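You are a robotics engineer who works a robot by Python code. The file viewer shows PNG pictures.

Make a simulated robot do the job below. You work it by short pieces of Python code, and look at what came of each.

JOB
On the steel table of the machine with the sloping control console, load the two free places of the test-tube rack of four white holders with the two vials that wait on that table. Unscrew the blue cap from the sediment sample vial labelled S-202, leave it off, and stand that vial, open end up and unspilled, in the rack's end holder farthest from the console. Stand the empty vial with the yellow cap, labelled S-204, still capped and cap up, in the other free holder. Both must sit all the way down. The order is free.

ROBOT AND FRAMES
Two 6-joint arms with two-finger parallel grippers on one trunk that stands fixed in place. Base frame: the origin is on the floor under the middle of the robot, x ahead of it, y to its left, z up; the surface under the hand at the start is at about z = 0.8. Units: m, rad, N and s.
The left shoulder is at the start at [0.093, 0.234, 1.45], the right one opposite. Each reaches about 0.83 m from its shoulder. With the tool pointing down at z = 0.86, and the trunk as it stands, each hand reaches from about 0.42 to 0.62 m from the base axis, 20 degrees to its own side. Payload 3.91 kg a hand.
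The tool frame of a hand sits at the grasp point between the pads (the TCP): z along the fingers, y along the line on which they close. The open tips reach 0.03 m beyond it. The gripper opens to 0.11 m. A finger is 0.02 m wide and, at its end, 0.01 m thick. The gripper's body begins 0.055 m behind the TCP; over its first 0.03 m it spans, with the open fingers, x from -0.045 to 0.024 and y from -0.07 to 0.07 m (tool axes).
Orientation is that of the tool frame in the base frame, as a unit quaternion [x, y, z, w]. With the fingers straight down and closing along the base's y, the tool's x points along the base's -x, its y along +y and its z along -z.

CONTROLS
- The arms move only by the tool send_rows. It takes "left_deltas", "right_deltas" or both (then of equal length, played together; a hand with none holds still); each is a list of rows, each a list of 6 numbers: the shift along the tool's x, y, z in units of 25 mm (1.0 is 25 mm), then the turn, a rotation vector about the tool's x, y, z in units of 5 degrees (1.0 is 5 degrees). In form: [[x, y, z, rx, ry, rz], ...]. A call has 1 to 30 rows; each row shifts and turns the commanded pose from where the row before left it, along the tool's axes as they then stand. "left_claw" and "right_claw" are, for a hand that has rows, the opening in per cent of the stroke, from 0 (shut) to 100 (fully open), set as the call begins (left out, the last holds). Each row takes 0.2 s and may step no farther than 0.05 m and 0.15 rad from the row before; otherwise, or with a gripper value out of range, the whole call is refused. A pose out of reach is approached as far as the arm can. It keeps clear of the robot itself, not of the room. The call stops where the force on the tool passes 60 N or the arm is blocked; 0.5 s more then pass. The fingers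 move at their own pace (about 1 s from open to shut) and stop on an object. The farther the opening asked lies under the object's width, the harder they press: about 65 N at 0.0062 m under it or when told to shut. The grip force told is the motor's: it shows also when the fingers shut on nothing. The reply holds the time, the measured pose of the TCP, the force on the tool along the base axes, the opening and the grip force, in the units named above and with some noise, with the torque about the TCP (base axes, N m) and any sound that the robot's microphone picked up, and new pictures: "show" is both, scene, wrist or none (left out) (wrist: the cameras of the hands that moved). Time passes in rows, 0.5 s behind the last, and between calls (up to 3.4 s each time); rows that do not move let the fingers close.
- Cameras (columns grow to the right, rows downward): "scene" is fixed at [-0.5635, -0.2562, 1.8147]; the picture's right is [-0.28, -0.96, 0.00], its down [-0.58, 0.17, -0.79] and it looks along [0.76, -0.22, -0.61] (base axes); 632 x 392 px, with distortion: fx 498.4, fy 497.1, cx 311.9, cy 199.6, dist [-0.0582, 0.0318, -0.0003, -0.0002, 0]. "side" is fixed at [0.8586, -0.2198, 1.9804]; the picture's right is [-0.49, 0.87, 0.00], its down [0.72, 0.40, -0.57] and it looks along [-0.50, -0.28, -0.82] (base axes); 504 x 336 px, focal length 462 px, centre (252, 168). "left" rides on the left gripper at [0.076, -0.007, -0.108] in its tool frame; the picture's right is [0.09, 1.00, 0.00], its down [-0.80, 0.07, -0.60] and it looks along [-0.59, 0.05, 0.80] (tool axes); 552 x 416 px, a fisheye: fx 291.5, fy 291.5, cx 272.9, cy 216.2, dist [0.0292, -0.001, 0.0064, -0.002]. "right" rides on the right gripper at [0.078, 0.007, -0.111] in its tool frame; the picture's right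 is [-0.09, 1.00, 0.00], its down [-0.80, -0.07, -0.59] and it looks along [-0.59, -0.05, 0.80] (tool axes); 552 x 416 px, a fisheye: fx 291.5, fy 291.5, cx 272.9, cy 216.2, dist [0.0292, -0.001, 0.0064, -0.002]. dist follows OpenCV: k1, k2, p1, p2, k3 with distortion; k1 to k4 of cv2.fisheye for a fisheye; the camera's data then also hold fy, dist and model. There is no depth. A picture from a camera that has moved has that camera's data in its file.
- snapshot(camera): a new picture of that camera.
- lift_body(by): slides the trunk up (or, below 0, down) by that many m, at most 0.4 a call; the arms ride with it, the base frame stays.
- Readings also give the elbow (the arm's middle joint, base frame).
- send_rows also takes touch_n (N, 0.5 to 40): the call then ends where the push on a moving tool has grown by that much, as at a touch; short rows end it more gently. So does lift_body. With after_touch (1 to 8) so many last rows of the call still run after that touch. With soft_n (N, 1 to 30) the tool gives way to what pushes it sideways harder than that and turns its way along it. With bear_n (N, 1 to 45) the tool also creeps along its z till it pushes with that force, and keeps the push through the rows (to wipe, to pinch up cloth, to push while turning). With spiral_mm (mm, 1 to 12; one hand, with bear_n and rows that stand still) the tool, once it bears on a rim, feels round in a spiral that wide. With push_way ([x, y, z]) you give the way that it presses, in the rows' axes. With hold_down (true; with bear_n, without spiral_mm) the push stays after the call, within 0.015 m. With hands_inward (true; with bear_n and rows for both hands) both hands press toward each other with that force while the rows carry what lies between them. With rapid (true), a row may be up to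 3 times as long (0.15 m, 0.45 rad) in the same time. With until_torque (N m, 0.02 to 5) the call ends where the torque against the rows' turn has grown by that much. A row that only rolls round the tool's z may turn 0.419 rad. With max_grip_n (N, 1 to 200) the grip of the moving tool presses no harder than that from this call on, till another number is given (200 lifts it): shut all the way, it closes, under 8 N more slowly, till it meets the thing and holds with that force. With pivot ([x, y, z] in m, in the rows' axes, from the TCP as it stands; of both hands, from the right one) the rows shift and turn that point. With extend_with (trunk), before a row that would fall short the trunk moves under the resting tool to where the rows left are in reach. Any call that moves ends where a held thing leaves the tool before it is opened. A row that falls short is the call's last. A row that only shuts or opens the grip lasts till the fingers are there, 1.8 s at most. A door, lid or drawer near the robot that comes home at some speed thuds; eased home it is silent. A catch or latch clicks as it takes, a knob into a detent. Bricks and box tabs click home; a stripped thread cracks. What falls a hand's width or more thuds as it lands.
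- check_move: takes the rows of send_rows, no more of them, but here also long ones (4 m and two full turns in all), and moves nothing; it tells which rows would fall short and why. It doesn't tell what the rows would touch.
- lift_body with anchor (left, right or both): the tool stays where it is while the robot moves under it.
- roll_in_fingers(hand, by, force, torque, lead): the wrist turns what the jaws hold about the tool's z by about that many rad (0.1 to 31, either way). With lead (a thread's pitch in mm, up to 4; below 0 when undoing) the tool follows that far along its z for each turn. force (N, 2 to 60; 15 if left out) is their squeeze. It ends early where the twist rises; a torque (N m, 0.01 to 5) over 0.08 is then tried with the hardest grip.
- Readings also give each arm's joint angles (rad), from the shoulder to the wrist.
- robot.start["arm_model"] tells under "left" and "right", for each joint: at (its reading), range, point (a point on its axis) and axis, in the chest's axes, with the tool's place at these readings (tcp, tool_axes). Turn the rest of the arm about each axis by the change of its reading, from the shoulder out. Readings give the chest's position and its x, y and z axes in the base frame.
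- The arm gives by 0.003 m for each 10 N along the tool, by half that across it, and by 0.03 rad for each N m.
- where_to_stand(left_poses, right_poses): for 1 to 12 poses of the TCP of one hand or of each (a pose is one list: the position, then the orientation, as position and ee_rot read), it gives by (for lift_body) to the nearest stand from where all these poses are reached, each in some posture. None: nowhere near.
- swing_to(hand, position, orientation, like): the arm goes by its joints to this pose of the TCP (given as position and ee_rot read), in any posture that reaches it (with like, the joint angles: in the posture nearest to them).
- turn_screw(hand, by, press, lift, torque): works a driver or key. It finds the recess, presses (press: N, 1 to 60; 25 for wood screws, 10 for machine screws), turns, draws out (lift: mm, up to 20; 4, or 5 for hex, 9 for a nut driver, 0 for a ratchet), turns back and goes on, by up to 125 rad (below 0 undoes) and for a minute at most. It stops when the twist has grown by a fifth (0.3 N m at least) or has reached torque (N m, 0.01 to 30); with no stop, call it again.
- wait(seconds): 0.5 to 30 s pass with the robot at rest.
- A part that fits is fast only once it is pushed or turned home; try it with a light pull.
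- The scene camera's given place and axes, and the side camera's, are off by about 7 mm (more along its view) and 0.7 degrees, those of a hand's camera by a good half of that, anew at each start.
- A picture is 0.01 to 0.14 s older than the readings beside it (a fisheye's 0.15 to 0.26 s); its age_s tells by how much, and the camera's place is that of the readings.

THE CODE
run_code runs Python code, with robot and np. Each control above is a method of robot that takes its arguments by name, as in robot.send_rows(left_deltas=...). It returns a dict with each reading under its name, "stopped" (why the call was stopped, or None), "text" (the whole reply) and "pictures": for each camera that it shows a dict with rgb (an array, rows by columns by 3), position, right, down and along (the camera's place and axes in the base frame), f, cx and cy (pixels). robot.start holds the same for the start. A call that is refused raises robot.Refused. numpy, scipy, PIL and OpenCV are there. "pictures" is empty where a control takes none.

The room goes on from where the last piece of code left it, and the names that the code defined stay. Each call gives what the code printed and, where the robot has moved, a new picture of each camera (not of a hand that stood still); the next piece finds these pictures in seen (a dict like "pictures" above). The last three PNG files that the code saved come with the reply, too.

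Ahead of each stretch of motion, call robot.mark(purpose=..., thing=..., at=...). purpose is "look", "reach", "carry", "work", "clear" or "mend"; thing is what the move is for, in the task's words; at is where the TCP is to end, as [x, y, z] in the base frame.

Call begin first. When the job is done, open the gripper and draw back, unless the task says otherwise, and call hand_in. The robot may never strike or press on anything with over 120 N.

Request:
begin()

```text
The code runs in /workdir/runs/start0.
time: 0.0
left_position: [0.6407, 0.2329, 1.1124]
left_ee_rot: [0.0, 1.0, 0.001, -0.001]
left_ft_force: [0.5, 0.0, -0.5]
left_torque: [0.0, 0.02, -0.01]
left_width: 0.11
left_grip_force: 0.1
left_joint angles: [0.808, 0.18, 0.0, 1.129, 0.215, -1.915, 0.126]
left_elbow: [0.3588, 0.2658, 1.2256]
right_position: [0.3205, -0.4848, 1.1767]
right_ee_rot: [-0.001, 1.0, 0.001, -0.001]
right_ft_force: [-0.1, -0.3, 0.0]
right_torque: [-0.01, 0.03, 0.0]
right_width: 0.11
right_grip_force: 0.1
right_joint angles: [-0.511, 1.822, 0.0, 2.093, 1.543, -1.004, 0.464]
right_elbow: [0.0904, -0.5781, 1.5272]
trunk travel left (down, up): [-0.94, 0.0]
chest position: [0.0047, -0.0022, 1.4448]
chest axes: [[1.0, 0.0002, -0.0037], [-0.0002, 1.0, 0.0016], [0.0037, -0.0016, 1.0]]
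at 0 s; pictures: scene, right, left, side
```

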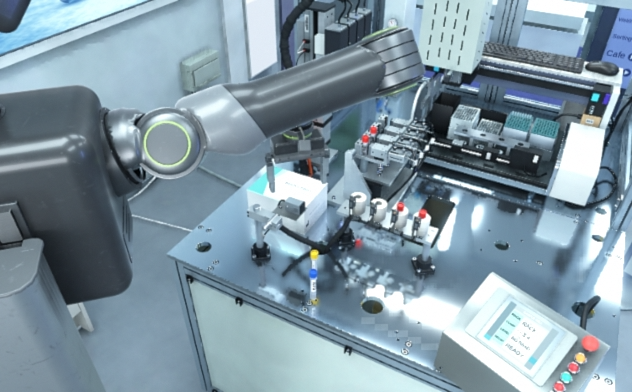

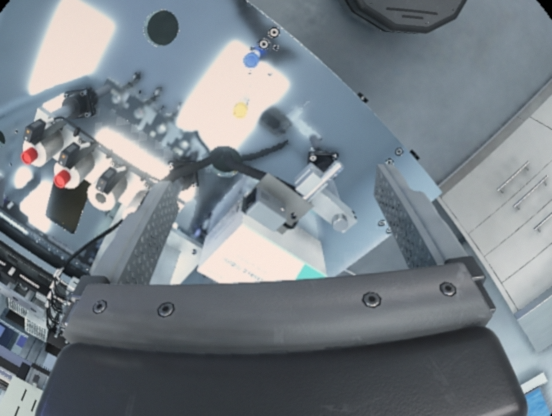

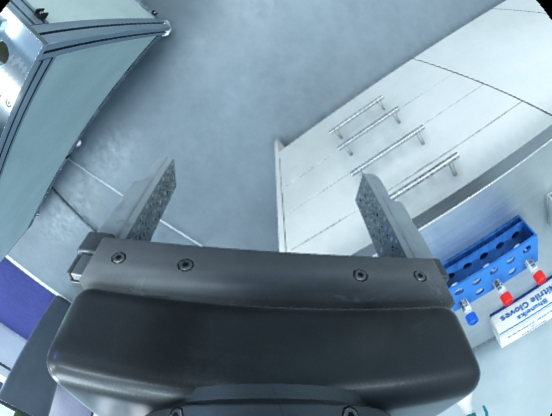

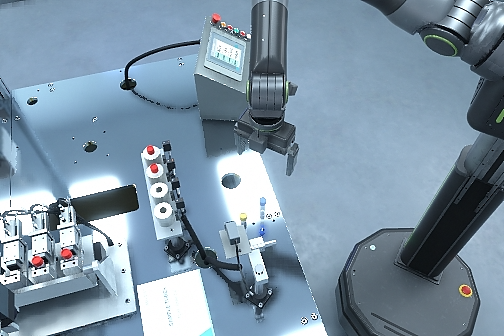

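```python
import cv2, json
from PIL import Image
S=robot.start
print(S.keys())
for k,p in S['pictures'].items():
    print(k,{a:(b if a!='rgb' else b.shape) for a,b in p.items()})
print(S['arm_model'])
def crop(p,box,s,name):
    im=Image.fromarray(p['rgb']).crop(box)
    im=im.resize((int(im.width*s),int(im.height*s)),Image.BICUBIC); im.save(name)
P=S['pictures']
crop(P['scene'],(230,150,470,340),5,'a.png')
crop(P['side'],(120,120,320,320),5,'b.png')
crop(P['right'],(0,0,360,260),3.5,'c.png')
```

```text
dict_keys(['stopped', 'text', 'time', 'left_position', 'left_ee_rot', 'left_ft_force', 'left_torque', 'left_width', 'left_grip_force', 'left_joint angles', 'left_elbow', 'right_position', 'right_ee_rot', 'right_ft_force', 'right_torque', 'right_width', 'right_grip_force', 'right_joint angles', 'right_elbow', 'trunk travel left (down, up)', 'chest position', 'chest axes', 'pictures', 'arm_model'])
scene {'position': array([-0.5635, -0.2562,  1.8147]), 'right': array([-0.2788, -0.9604,  0.    ]), 'down': array([-0.5843,  0.1696, -0.7936]), 'along': array([ 0.7622, -0.2213, -0.6084]), 'f': 498.4, 'cx': 311.9, 'cy': 199.6, 'fy': 497.1, 'dist': array([-0.0582,  0.0318, -0.0003, -0.0002,  0.    ]), 'model': 'radial', 'age_s': 0.12, 'rgb': (392, 632, 3)}
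right {'position': array([ 0.2446, -0.4784,  1.288 ]), 'right': array([8.700e-02, 9.962e-01, 3.000e-04]), 'down': array([ 0.8017, -0.0702,  0.5935]), 'along': array([ 0.5913, -0.0513, -0.8049]), 'f': 291.5, 'cx': 272.9, 'cy': 216.2, 'fy': 291.5, 'dist': array([ 0.0292, -0.001 ,  0.0064, -0.002 ]), 'model': 'fisheye', 'age_s': 0.229, 'rgb': (416, 552, 3)}
left {'position': array([0.5653, 0.2257, 1.2214]), 'right': array([-0.0878,  0.9961,  0.0013]), 'down': array([0.8009, 0.0699, 0.5948]), 'along': array([ 0.5924,  0.0533, -0.8039]), 'f': 291.5, 'cx': 272.9, 'cy': 216.2, 'fy': 291.5, 'dist': array([ 0.0292, -0.001 ,  0.0064, -0.002 ]), 'model': 'fisheye', 'age_s': 0.238, 'rgb': (416, 552, 3)}
side {'position': array([ 0.8586, -0.2198,  1.9804]), 'right': array([-0.4892,  0.8722,  0.    ]), 'down': array([ 0.7156,  0.4014, -0.5716]), 'along': array([-0.4986, -0.2796, -0.8205]), 'f': 461.6, 'cx': 252.0, 'cy': 168.0, 'age_s': 0.103, 'rgb': (336, 504, 3)}
{'left': {'at': [0.80826, 0.18064, 0.0, 1.12888, 0.21485, -1.9155, 0.12514], 'range': [[-1.15192, 2.96706], [-0.40143, 2.56563], [0.0, 0.0], [0.03491, 2.51327], [-2.86234, 2.86234], [-2.00713, 2.00713], [-3.00197, 3.00197]], 'point': [[0.0746, 0.1673, 0.0002], [0.0871, 0.236, 0.0053], [0.1631, 0.2467, -0.0663], [0.3543, 0.2682, -0.2194], [0.4479, 0.2607, -0.2059], [0.6316, 0.2376, -0.138], [0.632, 0.2375, -0.193]], 'axis': [[0.0009, -0.9693, -0.2459], [0.6882, -0.1778, 0.7034], [0.0, 0.0, 0.0], [-0.0494, -0.9787, -0.199], [-0.9316, 0.117, -0.344], [-0.125, -0.9922, 0.0012], [-0.0064, 0.002, 1.0]], 'slides': [False, False, False, False, False, False, False], 'tcp': [0.6328, 0.2373, -0.328], 'tool_axes': [[-1.0, 0.0002, -0.0064], [0.0002, 1.0, -0.002], [0.0064, -0.002, -1.0]]}, 'right': {'at': [-0.51225, 1.82212, 0.0, 2.09317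, 1.54357, -1.00409, 0.46496], 'range': [[-1.15192, 2.96706], [-0.40143, 2.56563], [0.0, 0.0], [0.03491, 2.51327], [-2.86234, 2.86234], [-2.00713, 2.00713], [-3.00197, 3.00197]], 'point': [[0.0746, -0.1627, 0.0007], [0.0661, -0.2321, 0.003], [0.0661, -0.3338, 0.0292], [0.0835, -0.5735, 0.0811], [0.1625, -0.5564, 0.0312], [0.3118, -0.482, -0.074], [0.3121, -0.4821, -0.129]], 'axis': [[-0.0009, -0.9685, 0.2489], [-0.8734, 0.122, 0.4714], [0.0, 0.0, 0.0], [0.487, 0.2183, 0.8457], [0.757, 0.3774, -0.5334], [0.4487, -0.8937, 0.0045], [0.0057, -0.0022, -1.0]], 'slides': [False, False, False, False, False, False, False], 'tcp': [0.3129, -0.4824, -0.264], 'tool_axes': [[-1.0, -0.0003, -0.0057], [-0.0003, 1.0, -0.0022], [0.0057, -0.0022, -1.0]]}}
at 0 s; pictures: a.png, b.png, c.png
```

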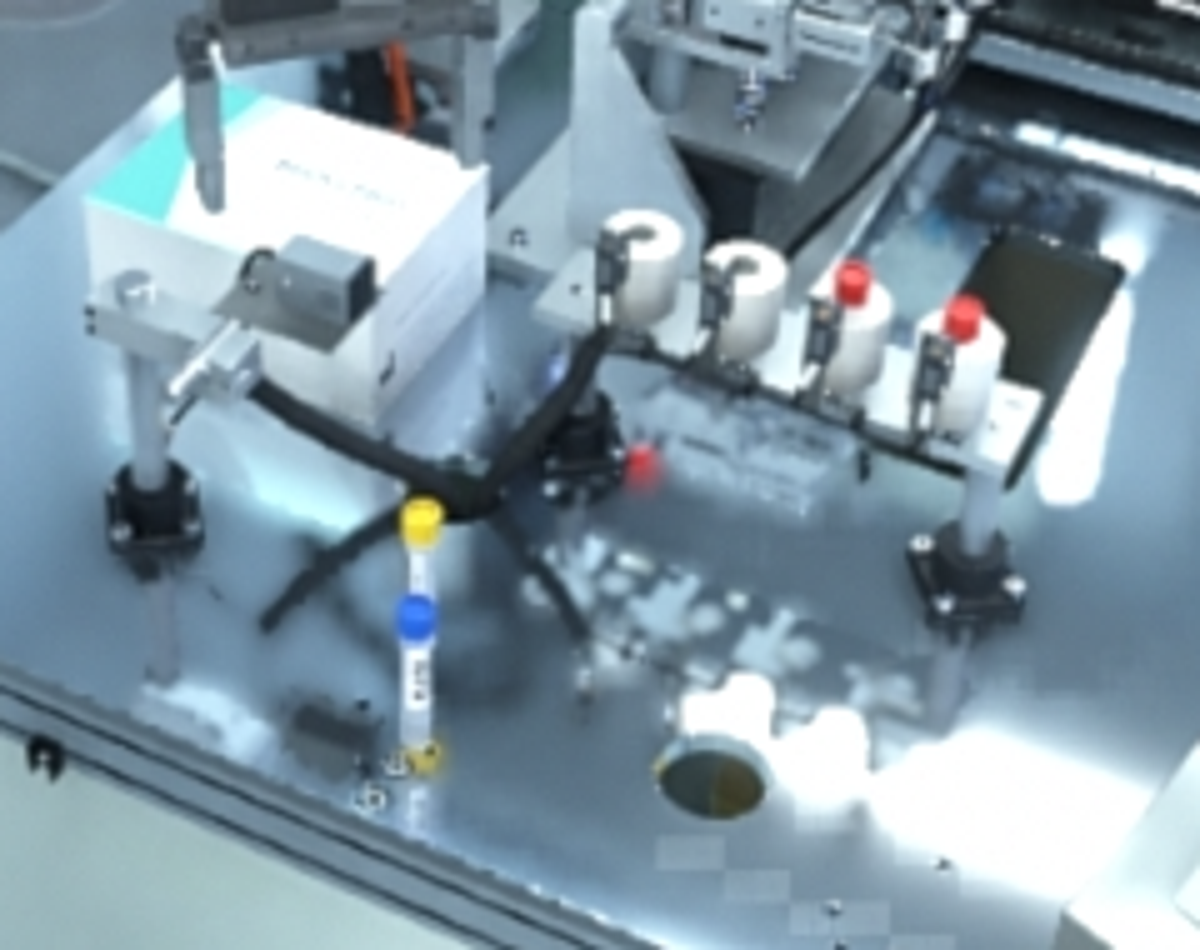

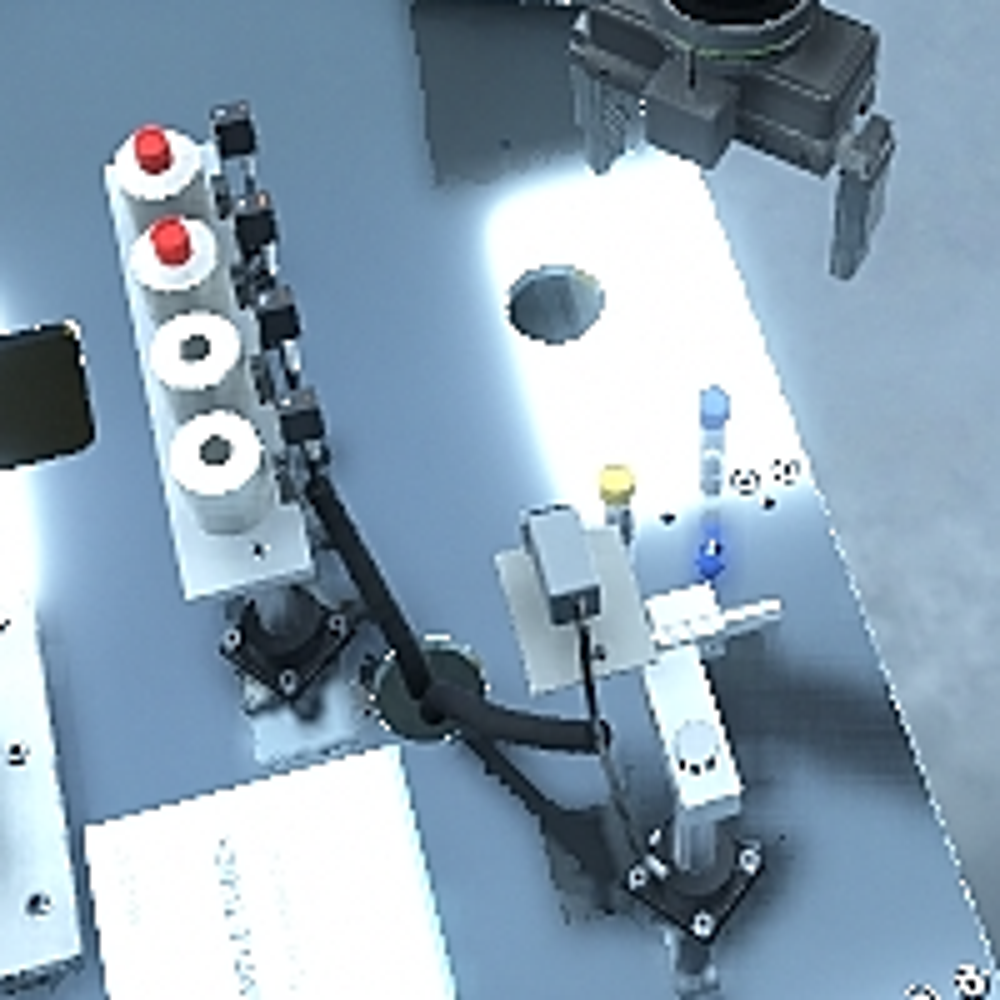

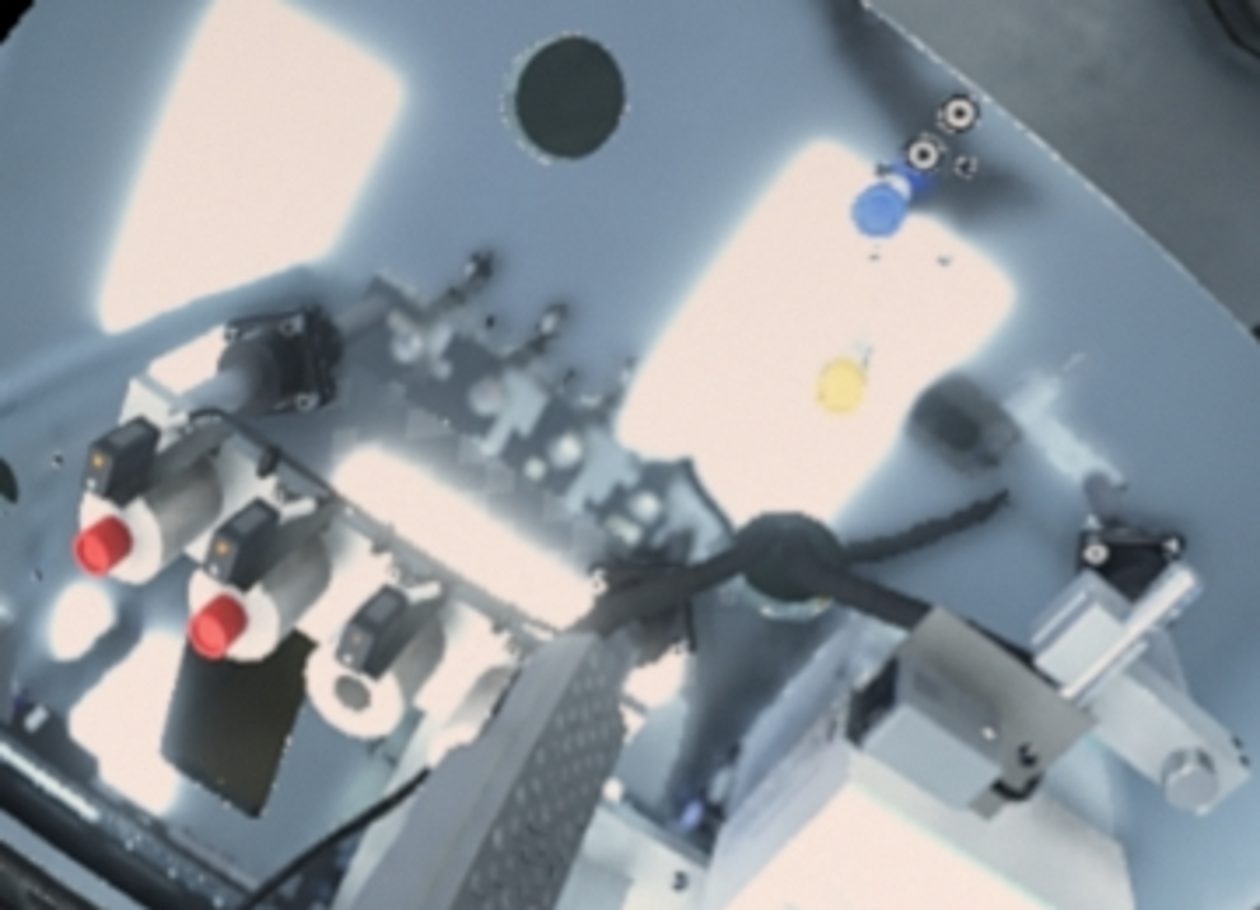

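```python
from scipy.spatial.transform import Rotation as Rot
from scipy.optimize import least_squares
def Kof(p): return np.array([[p['f'],0,p['cx']],[0,p.get('fy',p['f']),p['cy']],[0,0,1.]])
def Rof(p): return np.array([p['right'],p['down'],p['along']])
def ray(p,uv):
    a=np.array([[uv]],float)
    if p.get('model')=='fisheye': n=cv2.fisheye.undistortPoints(a,Kof(p),np.array(p['dist'],float))[0,0]
    elif 'dist' in p: n=cv2.undistortPoints(a,Kof(p),np.array(p['dist'],float))[0,0]
    else: n=np.array([(uv[0]-p['cx'])/p['f'],(uv[1]-p['cy'])/p['f']])
    d=Rof(p).T@np.array([n[0],n[1],1.]); return np.array(p['position']),d/np.linalg.norm(d)
def proj(p,X):
    X=np.atleast_2d(np.array(X,float)); c=(X-p['position'])@Rof(p).T
    if p.get('model')=='fisheye':
        r=np.hypot(c[:,0],c[:,1]); th=np.arctan2(r,c[:,2]); k=p['dist']
        td=th*(1+k[0]*th**2+k[1]*th**4+k[2]*th**6+k[3]*th**8)
        o=np.stack([p['cx']+p['f']*td*c[:,0]/np.maximum(r,1e-9),p['cy']+p['fy']*td*c[:,1]/np.maximum(r,1e-9)],1)
    else:
        o=cv2.projectPoints(c,np.zeros(3),np.zeros(3),Kof(p),np.array(p.get('dist',np.zeros(5)),float))[0][:,0]
    return o if len(o)>1 else o[0]
def tri(obs):
    A=np.zeros((3,3));b=np.zeros(3)
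    for p,uv in obs:
        o,d=ray(p,uv);M=np.eye(3)-np.outer(d,d);A+=M;b+=M@o
    X=np.linalg.solve(A,b)
    return X,[np.round(proj(p,X)-np.array(uv),1).tolist() for p,uv in obs]
def onz(p,uv,z):
    o,d=ray(p,uv);return o+d*(z-o[2])/d[2]
np.set_printoptions(precision=4,suppress=True)
sc=lambda x,y:(P['scene'],(230+x/5-.5,150+y/5-.5))
sd=lambda x,y:(P['side'],(120+x/5-.5,120+y/5-.5))
rh=lambda x,y:(P['right'],(x/3.5-.5,y/3.5-.5))
pts={'blue':[sc(415,608),sd(714,400),rh(878,212)],
'yellow':[sc(421,512),sd(617,479),rh(840,388)],
'red1':[sc(964,305),sd(151,142),rh(95,553)],
'red2':[sc(853,271),sd(169,232),rh(211,636)],
'h3':[sc(743,263),sd(195,348),rh(351,692)],
'h4':[sc(640,232),sd(216,450)],
'hole':[sc(712,777),sd(556,304),rh(565,97)],
'post':[sc(137,283),sd(696,742),rh(1190,783)],
'bolt1':[sc(371,797),sd(786,469),rh(959,112)],
'bolt2':[sc(399,765),sd(744,481),rh(923,154)],
'scanner':[sc(320,258),sd(560,552),rh(930,765)],
}
for k,o in pts.items(): print(k,*tri(o))
def avg(cam,n=8):
    L=[robot.snapshot(camera=cam)['pictures'][cam] for _ in range(n)]
    p=dict(L[-1]);p['rgb']=np.mean([l['rgb'] for l in L],0).round().astype(np.uint8)
    for k in ['position','right','down','along']: p[k]=np.mean([l[k] for l in L],0)
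    return p
A0={c:avg(c,6) for c in ['scene','side','right']}
crop(A0['scene'],(0,0,632,392),2.5,'a.png')
crop(A0['side'],(0,0,504,336),3,'b.png')
crop(A0['scene'],(285,240,345,320),14,'c.png')
```

```text
blue [ 0.2836 -0.5077  0.9098] [[1.5, 0.1], [0.9, -0.0], [1.6, 1.7]]
yellow [ 0.35   -0.5301  0.9084] [[1.4, 0.5], [0.8, -0.3], [1.5, 2.5]]
red1 [ 0.3351 -0.8241  0.995 ] [[1.5, 0.1], [1.3, 0.0], [1.2, 2.6]]
red2 [ 0.379  -0.7803  0.995 ] [[1.6, -0.0], [1.3, 0.2], [1.2, 2.0]]
h3 [ 0.4223 -0.7367  0.9772] [[1.7, 0.1], [1.1, -0.2], [2.2, 2.1]]
h4 [ 0.4683 -0.6911  0.977 ] [[0.9, -0.5], [0.9, 0.7]]
hole [ 0.2171 -0.6499  0.8102] [[1.6, -0.3], [1.1, -0.0], [1.2, 1.5]]
post [ 0.4885 -0.4091  0.9845] [[0.6, 0.3], [0.3, 0.1], [0.6, 0.8]]
bolt1 [ 0.2515 -0.4756  0.8121] [[1.8, 0.0], [0.9, -0.0], [1.6, 1.5]]
bolt2 [ 0.2692 -0.494   0.8106] [[1.1, 0.2], [0.8, -0.2], [0.9, 1.6]]
scanner [ 0.4484 -0.5032  1.0132] [[1.4, -0.4], [0.6, 0.5], [1.7, -0.1]]
at 0 s; pictures: a.png, b.png, c.png
```

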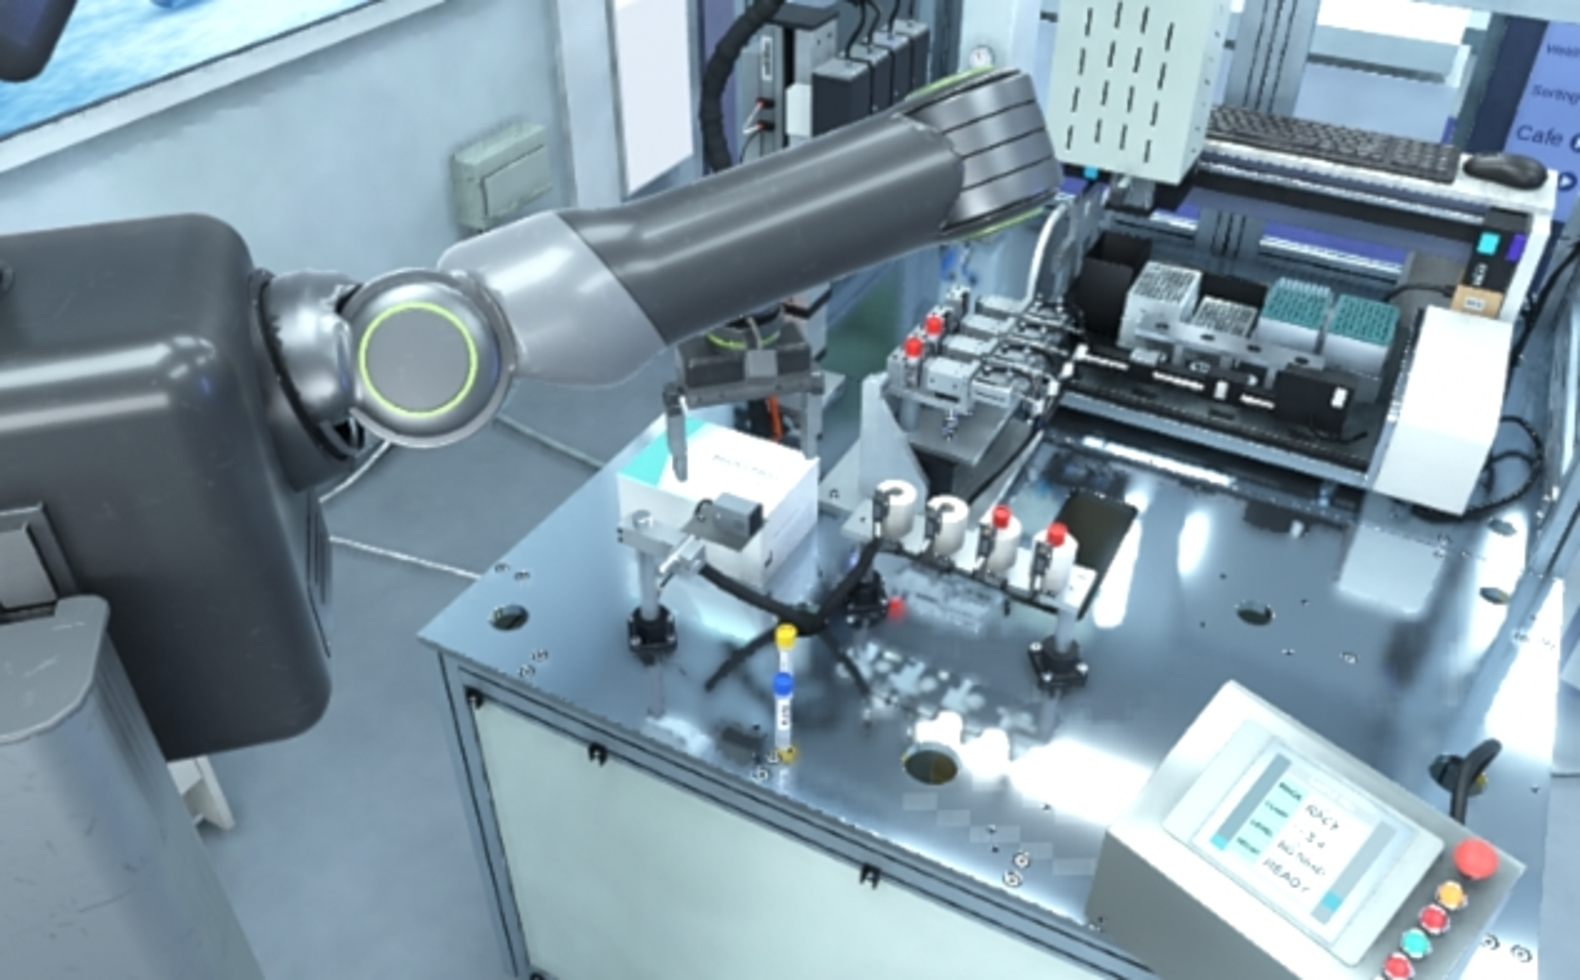

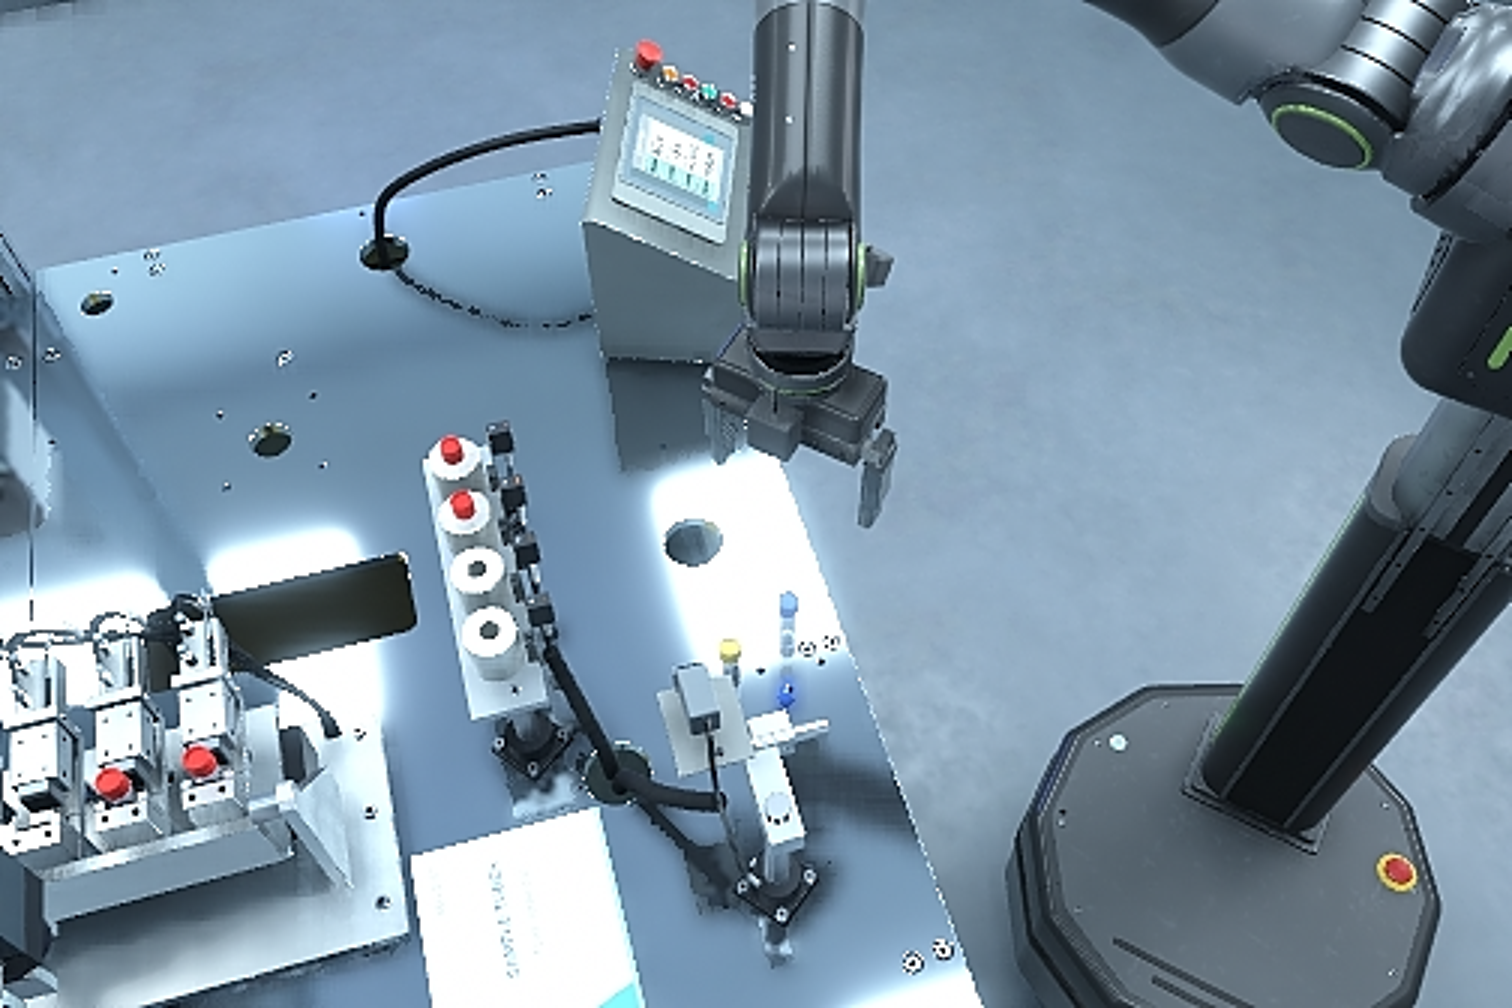

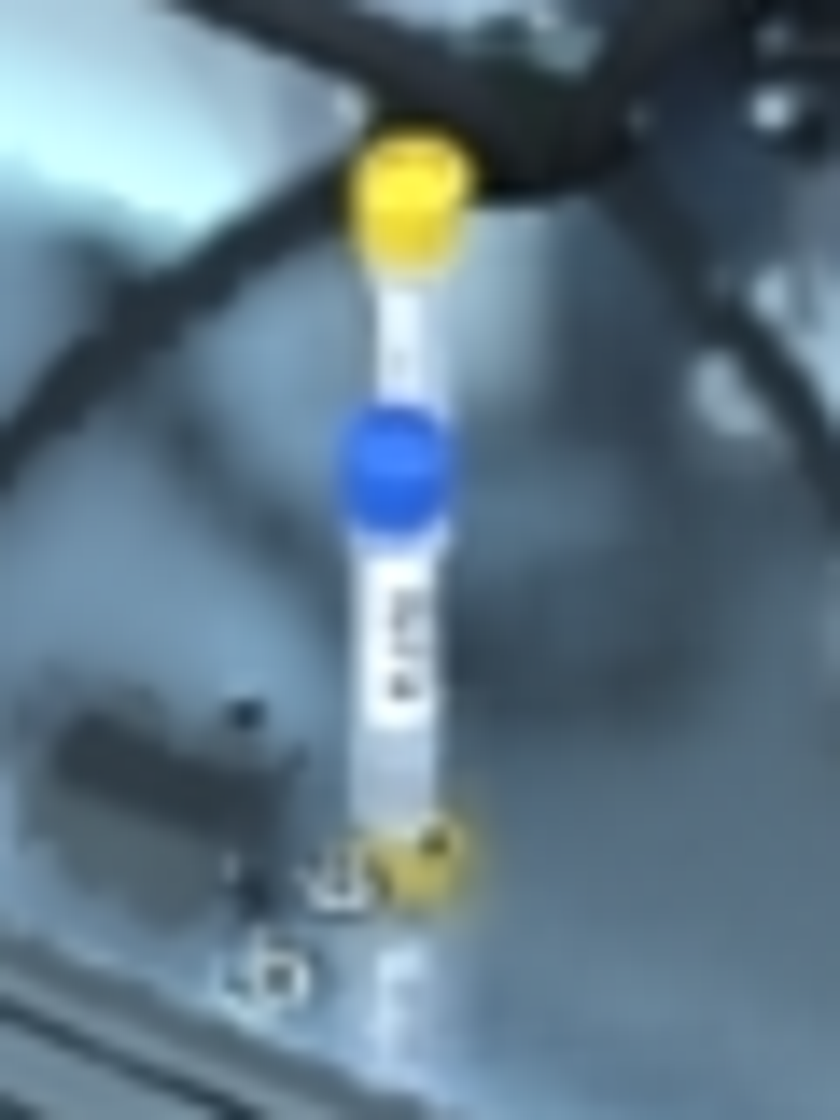

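```python
def pose(r,h): return np.array(r[h+'_position']),Rot.from_quat(r[h+'_ee_rot'])
def overlay(p,box,s,name,pts=(),lines=()):
    im=Image.fromarray(p['rgb']).crop(box); im=np.array(im.resize((int(im.width*s),int(im.height*s)),Image.BICUBIC))
    f=lambda uv:(int(round((uv[0]+.5-box[0])*s)),int(round((uv[1]+.5-box[1])*s)))
    for X in pts: cv2.drawMarker(im,f(proj(p,X)),(255,0,255),cv2.MARKER_CROSS,9,1)
    for L in lines:
        uv=proj(p,L)
        for a,b in zip(uv[:-1],uv[1:]): cv2.line(im,f(a),f(b),(0,255,0),1,cv2.LINE_AA)
    Image.fromarray(im).save(name)
pr,Rr=pose(S,'right')
L=[pr+Rr.apply([[x,s*.055,z] for x,z in [(.01,-.04),(.01,.03),(-.01,.03),(-.01,-.04)]]) for s in (1,-1)]
overlay(A0['right'],(60,130,500,350),3.4,'a.png',lines=L)
overlay(A0['scene'],(250,125,350,205),10,'b.png',lines=L)
overlay(A0['side'],(220,105,320,185),10,'c.png',lines=L)
print(S['right_position'],S['right_ee_rot'])
for k,o in {'sens1':[sd(235,135),rh(105,470)],'sens2':[sd(255,228),rh(228,555)],'sens3':[sd(279,320),rh(360,645)],
 'platescrew':[sc(576,289),sd(259,549)],'platecorner':[sc(535,305),sd(187,598)],'rodend':[sc(178,388),sd(778,606),rh(1187,582)]}.items(): print(k,*tri(o))
print('corner',onz(P['scene'],(418/2.5,633/2.5),.81),'edge',onz(P['scene'],(1100/2.5,930/2.5),.81),'hole',onz(P['scene'],(508/2.5,617/2.5),.81))
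def Rdown(yaw): return Rot.from_euler('z',yaw,degrees=True)*Rot.from_quat([0,1,0,0])
for yaw in (0,-45):
    q=Rdown(yaw).as_quat().tolist()
    print(robot.where_to_stand(right_poses=[[.35,-.53,.92]+q,[.284,-.508,.92]+q,[.422,-.737,1.0]+q,[.468,-.691,1.0]+q,[.422,-.737,1.13]+q,[.33,-.43,.84]+q])['text'])
```

```text
[0.3205, -0.4848, 1.1767] [-0.001, 1.0, 0.001, -0.001]
sens1 [ 0.3033 -0.7994  0.9887] [[-0.7, -1.8], [3.7, 0.1]]
sens2 [ 0.3483 -0.7558  0.9866] [[-0.9, -1.7], [3.8, -0.2]]
sens3 [ 0.3921 -0.7098  0.9892] [[-1.0, -1.4], [3.3, -0.5]]
platescrew [ 0.486  -0.6612  0.9291] [[0.8, -0.4], [0.8, 0.6]]
platecorner [ 0.5199 -0.667   0.9021] [[6.7, -3.6], [7.2, 5.1]]
rodend [ 0.4061 -0.4118  0.9767] [[-0.1, 0.4], [-0.5, -0.4], [0.9, 0.7]]
corner [ 0.5653 -0.1442  0.81  ] edge [-0.0138 -0.7223  0.81  ] hole [ 0.5639 -0.2489  0.81  ]
by: None
by: None
at 0 s; pictures: scene, side, a.png, b.png, c.png
```

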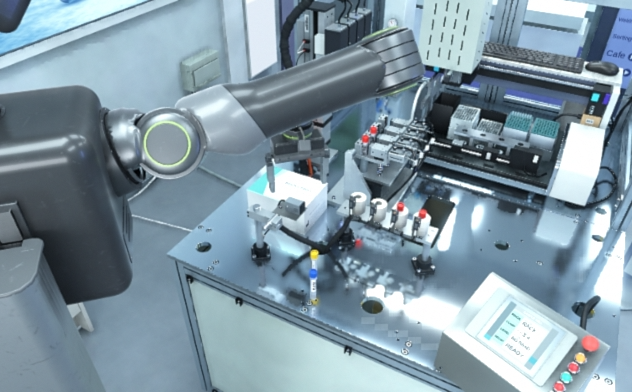

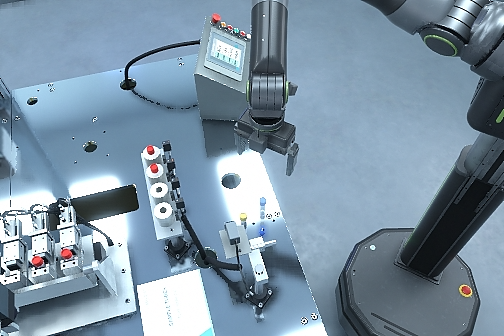

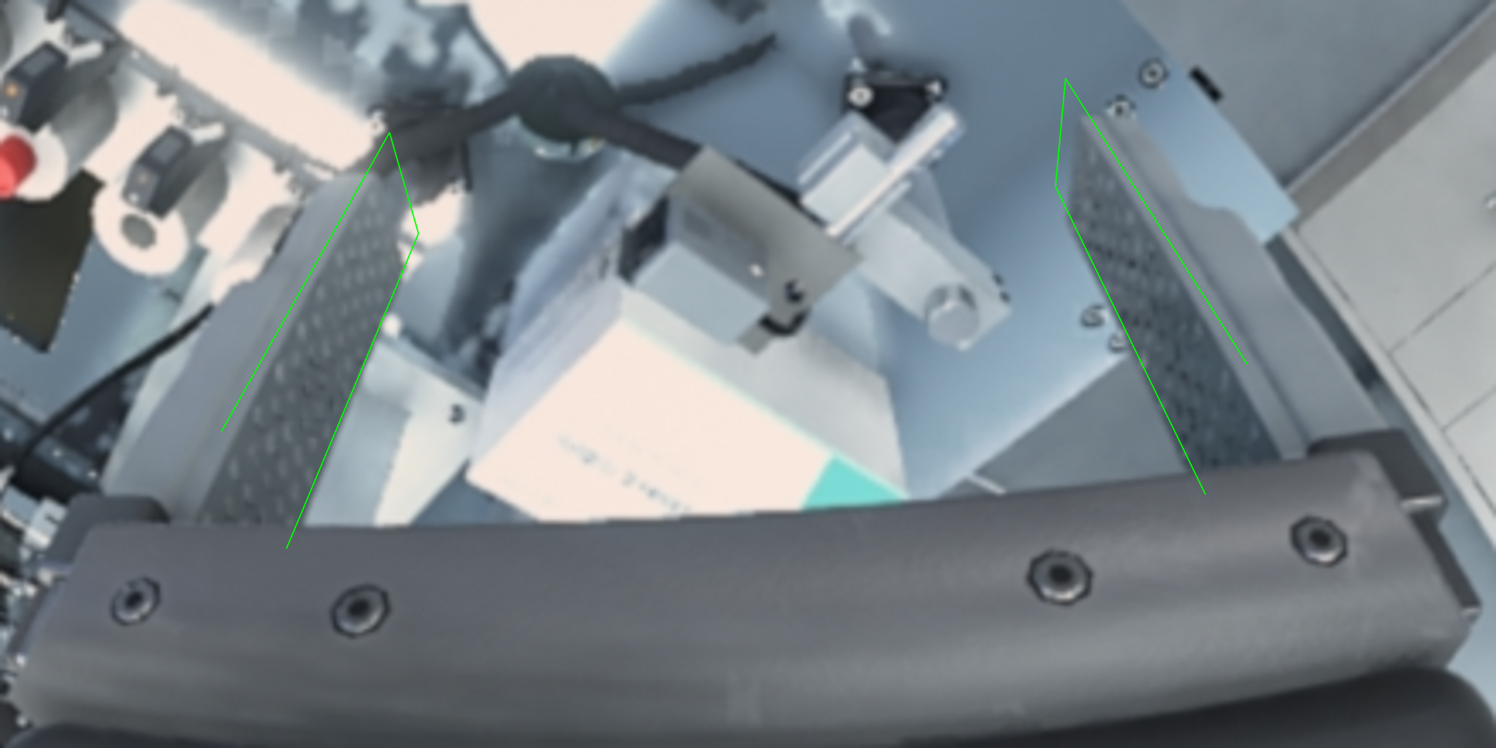

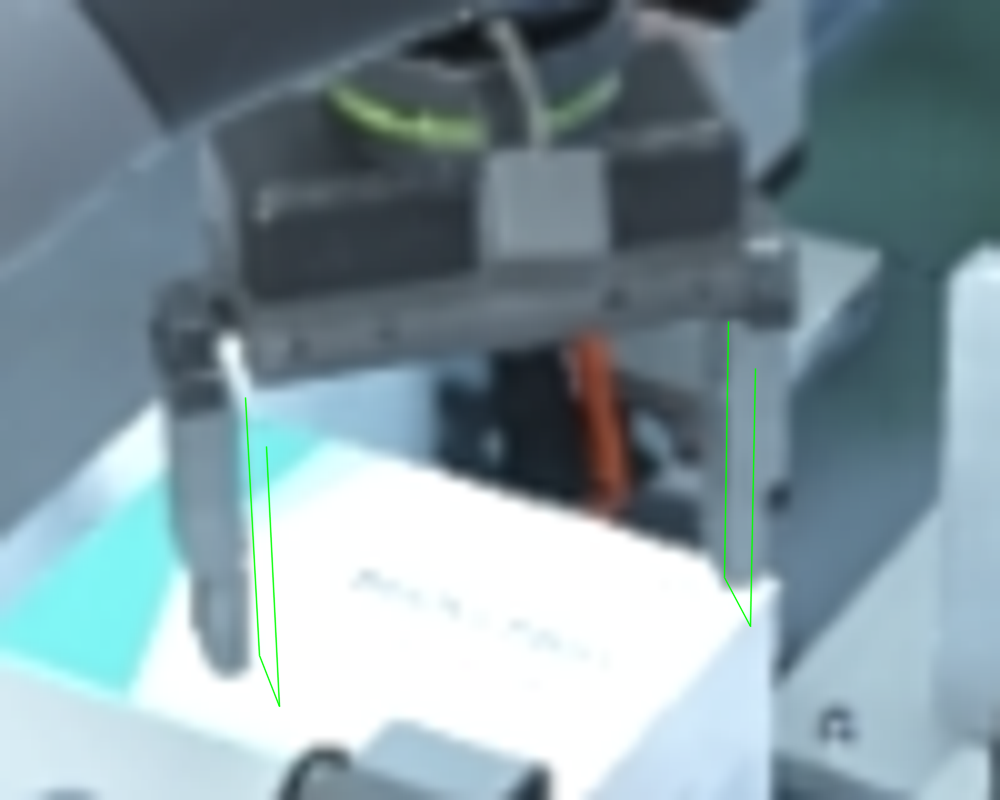

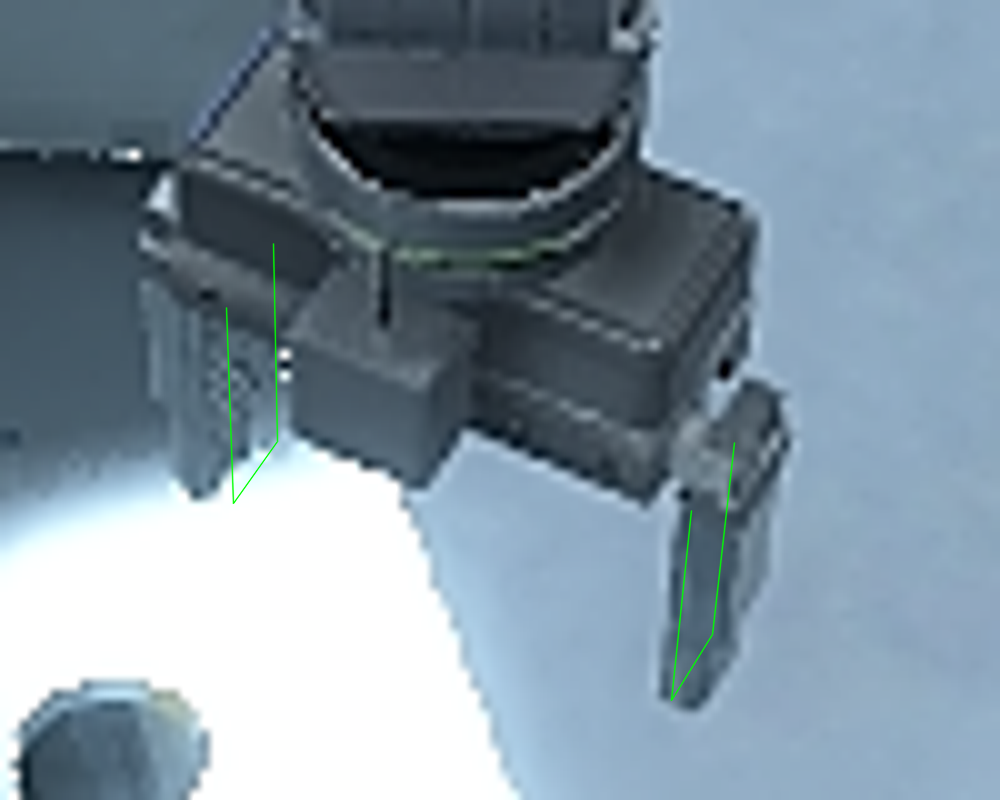

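```python
AM=S['arm_model']
CH=np.array(S['chest position']); CA=np.array(S['chest axes']).T
def fk(h,q,ch=None,full=False):
    m=AM[h]; R=np.eye(3); t=np.zeros(3); js=[]
    for i in range(7):
        pt=np.array(m['point'][i]); js.append(R@pt+t)
        ax=np.array(m['axis'][i])
        if np.linalg.norm(ax)<.5: continue
        Ri=Rot.from_rotvec(ax/np.linalg.norm(ax)*(q[i]-m['at'][i])).as_matrix()
        t=t+R@(pt-Ri@pt); R=R@Ri
    ch=CH if ch is None else ch
    p=ch+CA@(R@np.array(m['tcp'])+t); Rt=Rot.from_matrix(CA@R@np.array(m['tool_axes']).T)
    if full: return p,Rt,[ch+CA@j for j in js]
    return p,Rt
idx=[0,1,3,4,5,6]
def ik(h,p,R,q0,ch=None):
    rg=np.array(AM[h]['range'])[idx]
    def f(x):
        q=np.zeros(7);q[idx]=x;a,b=fk(h,q,ch);return np.r_[a-p,.2*(b*R.inv()).as_rotvec()]
    s=least_squares(f,np.clip(np.array(q0)[idx],rg[:,0]+1e-3,rg[:,1]-1e-3),bounds=(rg[:,0],rg[:,1]),max_nfev=60)
    q=np.zeros(7);q[idx]=s.x;return q,np.linalg.norm(s.fun)
qr0=S['right_joint angles'];ql0=S['left_joint angles']
print(fk('right',qr0)[0],fk('left',ql0)[0])
np.set_printoptions(precision=3,suppress=True,linewidth=160)
T=[[.35,-.53,.92],[.284,-.508,.92],[.422,-.737,1.0],[.468,-.691,1.0],[.422,-.737,1.13],[.33,-.43,.84],[.25,-.57,.84]]
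for t in T:
    print(t,robot.where_to_stand(right_poses=[t+Rdown(0).as_quat().tolist()])['text'])
    for dz in (0,-.1,-.2,-.3):
        ch=CH+[0,0,dz]
        q,e=ik('right',t,Rdown(0),qr0,ch);print('  ',dz,q,round(e,4),fk('right',q,ch,True)[2][3])
```

```text
[ 0.3172 -0.4842  1.1791] [0.6362 0.2353 1.1147]
[0.35, -0.53, 0.92] by: -0.1
   0 [-0.073  0.745  0.     1.368  0.766 -1.352 -0.158] 0.0 [ 0.076 -0.472  1.187]
   -0.1 [-0.135  0.967  0.     1.65   0.962 -1.486  0.032] 0.0 [ 0.062 -0.523  1.146]
   -0.2 [-0.178  1.278  0.     1.83   1.249 -1.476  0.205] 0.0 [ 0.064 -0.57   1.144]
   -0.3 [-0.415  1.869  0.     1.894  1.743 -1.099  0.238] 0.0029 [ 0.098 -0.571  1.24 ]
[0.284, -0.508, 0.92] by: 0.0
   0 [-0.282  0.768  0.     1.58   0.776 -1.305 -0.065] 0.0 [ 0.009 -0.476  1.2  ]
   -0.1 [-0.371  1.052  0.     1.857  0.997 -1.359  0.16 ] 0.0 [ 0.004 -0.536  1.182]
   -0.2 [-0.565  1.586  0.     2.036  1.354 -1.063  0.382] 0.0 [ 0.043 -0.584  1.255]
   -0.3 [-0.456  1.869  0.     2.046  1.655 -1.172  0.402] 0.042 [ 0.097 -0.572  1.239]
[0.422, -0.737, 1.0] by: None
   0 [ 0.649  0.95   0.     0.122  0.824 -1.171 -0.933] 0.0109 [ 0.267 -0.502  1.309]
   -0.1 [ 0.486  1.091  0.     0.597  0.936 -1.506 -0.713] 0.0 [ 0.214 -0.536  1.221]
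   -0.2 [ 0.484  1.234  0.     0.792  1.032 -1.703 -0.613] 0.0 [ 0.195 -0.557  1.162]
   -0.3 [ 0.638  1.331  0.     0.812  1.01  -1.894 -0.612] 0.0 [ 0.204 -0.563  1.108]
[0.468, -0.691, 1.0] by: -0.2
   0 [ 0.732  0.876  0.     0.122  0.729 -1.193 -0.832] 0.0042 [ 0.296 -0.481  1.309]
   -0.1 [ 0.529  1.015  0.     0.709  0.859 -1.561 -0.576] 0.0 [ 0.233 -0.52   1.206]
   -0.2 [ 0.562  1.143  0.     0.881  0.943 -1.766 -0.49 ] 0.0 [ 0.222 -0.542  1.145]
   -0.3 [ 0.72   1.23   0.     0.902  0.931 -1.957 -0.489] 0.0 [ 0.234 -0.548  1.092]
[0.422, -0.737, 1.13] by: None
   0 [ 0.468  1.137  0.     0.681  0.973 -1.57  -0.671] 0.0 [ 0.205 -0.544  1.331]
   -0.1 [ 0.513  1.27   0.     0.813  1.043 -1.759 -0.602] 0.0 [ 0.195 -0.56   1.276]
   -0.2 [ 0.72   1.345  0.     0.791  0.962 -1.954 -0.634] 0.0 [ 0.212 -0.562  1.222]
   -0.3 [ 0.847  1.439  0.     0.841  0.974 -2.007 -0.624] 0.0286 [ 0.203 -0.566  1.162]
[0.33, -0.43, 0.84] by: -0.1
   0 [-0.109  0.453  0.     1.363  0.473 -1.28  -0.121] 0.0 [ 0.06  -0.388  1.13 ]
   -0.1 [-0.17   0.599  0.     1.725  0.594 -1.533  0.045] 0.0 [ 0.04  -0.432  1.057]
   -0.2 [-0.17   0.824  0.     1.989  0.821 -1.693  0.264] 0.0 [ 0.047 -0.491  1.008]
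   -0.3 [-0.13   1.157  0.     2.166  1.157 -1.69   0.511] 0.0 [ 0.069 -0.556  1.004]
[0.25, -0.57, 0.84] by: -0.1
   0 [-0.218  0.721  0.     1.139  0.845 -1.052 -0.38 ] 0.0 [ 0.028 -0.465  1.185]
   -0.1 [-0.38   0.945  0.     1.517  0.981 -1.173 -0.146] 0.0 [-0.008 -0.515  1.152]
   -0.2 [-0.559  1.306  0.     1.771  1.24  -1.086  0.067] 0.0 [-0.004 -0.568  1.171]
   -0.3 [-0.842  1.87   0.     1.842  1.7   -0.768  0.117] 0.0283 [ 0.093 -0.573  1.234]
at 0 s; pictures: scene, side
```

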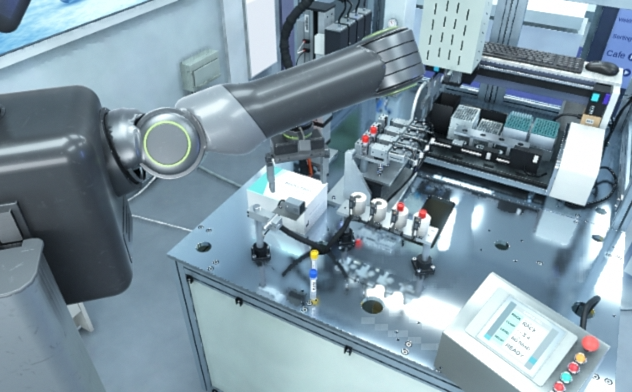

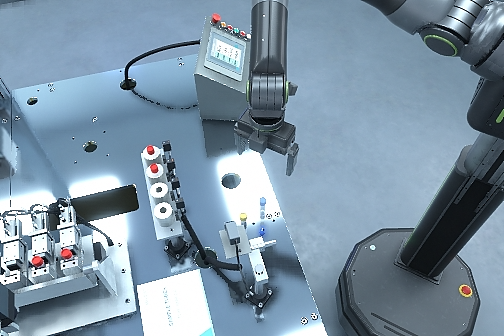

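```python
def rows_from(p0,R0,poses):
    out=[];p,R=np.array(p0,float),R0
    for p1,R1 in poses:
        p1=np.array(p1,float)
        out.append((R.inv().apply(p1-p)/.025).tolist()+(np.degrees((R.inv()*R1).as_rotvec())/5).tolist()); p,R=p1,R1
    return out
for t in ([.422,-.737,1.13],[.422,-.737,1.08],[.422,-.737,1.0],[.468,-.691,1.0]):
    print(t,robot.check_move(right_deltas=rows_from(pr,Rr,[(t,Rdown(0))]))['text'])
def Rside(az,pitch=0,up=1):
    a=np.radians(az);b=np.radians(pitch)
    z=np.array([np.cos(a)*np.cos(b),np.sin(a)*np.cos(b),-np.sin(b)])
    x=np.array([0,0,1.]);x=up*(x-z*(x@z));x/=np.linalg.norm(x)
    return Rot.from_matrix(np.array([x,np.cross(z,x),z]).T)
ch=CH+[0,0,-.12]
rng=np.random.default_rng(0)
def ikall(h,p,R,ch,n=10):
    rg=np.array(AM[h]['range']);sol=[]
    for i in range(n):
        q0=AM[h]['at'] if i==0 else rng.uniform(rg[:,0],rg[:,1])
        q,e=ik(h,p,R,q0,ch)
        if e<1e-3 and not any(np.abs(q-s).max()<.05 for s in sol): sol.append(q)
    return sol
for t in ([.284,-.508,.87],[.33,-.35,1.05],[.35,-.3,1.05],[.38,-.25,1.02],[.4,-.2,1.0],[.4,-.1,1.0]):
    for az,pi in ((-70,0),(-55,0),(-70,20)):
        print(t,az,pi,[(q,fk('left',q,ch,True)[2][3]) for q in ikall('left',t,Rside(az,pi),ch,5)])
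```

```text
[0.422, -0.737, 1.13] every row is in reach
[0.422, -0.737, 1.08] every row is in reach
[0.422, -0.737, 1.0] right hand would fall short: row 1 (row 1: the arm is stretched; short by 0.013 m and 0.0 rad; the last pose is in reach with the trunk moved by -0.05 m; with extend_with the robot looks for a place from which the rows are in reach)
[0.468, -0.691, 1.0] right hand would fall short: row 1 (row 1: the arm is stretched; short by 0.003 m and 0.0 rad; the last pose is in reach with the trunk moved by -0.05 m; with extend_with the robot looks for a place from which the rows are in reach)
[0.284, -0.508, 0.87] -70 0 []
[0.284, -0.508, 0.87] -55 0 []
[0.284, -0.508, 0.87] -70 20 []
[0.33, -0.35, 1.05] -70 0 []
[0.33, -0.35, 1.05] -55 0 []
[0.33, -0.35, 1.05] -70 20 []
[0.35, -0.3, 1.05] -70 0 []
[0.35, -0.3, 1.05] -55 0 []
[0.35, -0.3, 1.05] -70 20 []
[0.38, -0.25, 1.02] -70 0 []
[0.38, -0.25, 1.02] -55 0 []
[0.38, -0.25, 1.02] -70 20 []
[0.4, -0.2, 1.0] -70 0 []
[0.4, -0.2, 1.0] -55 0 []
[0.4, -0.2, 1.0] -70 20 []
[0.4, -0.1, 1.0] -70 0 []
[0.4, -0.1, 1.0] -55 0 []
[0.4, -0.1, 1.0] -70 20 []
at 0 s; pictures: scene, side
```

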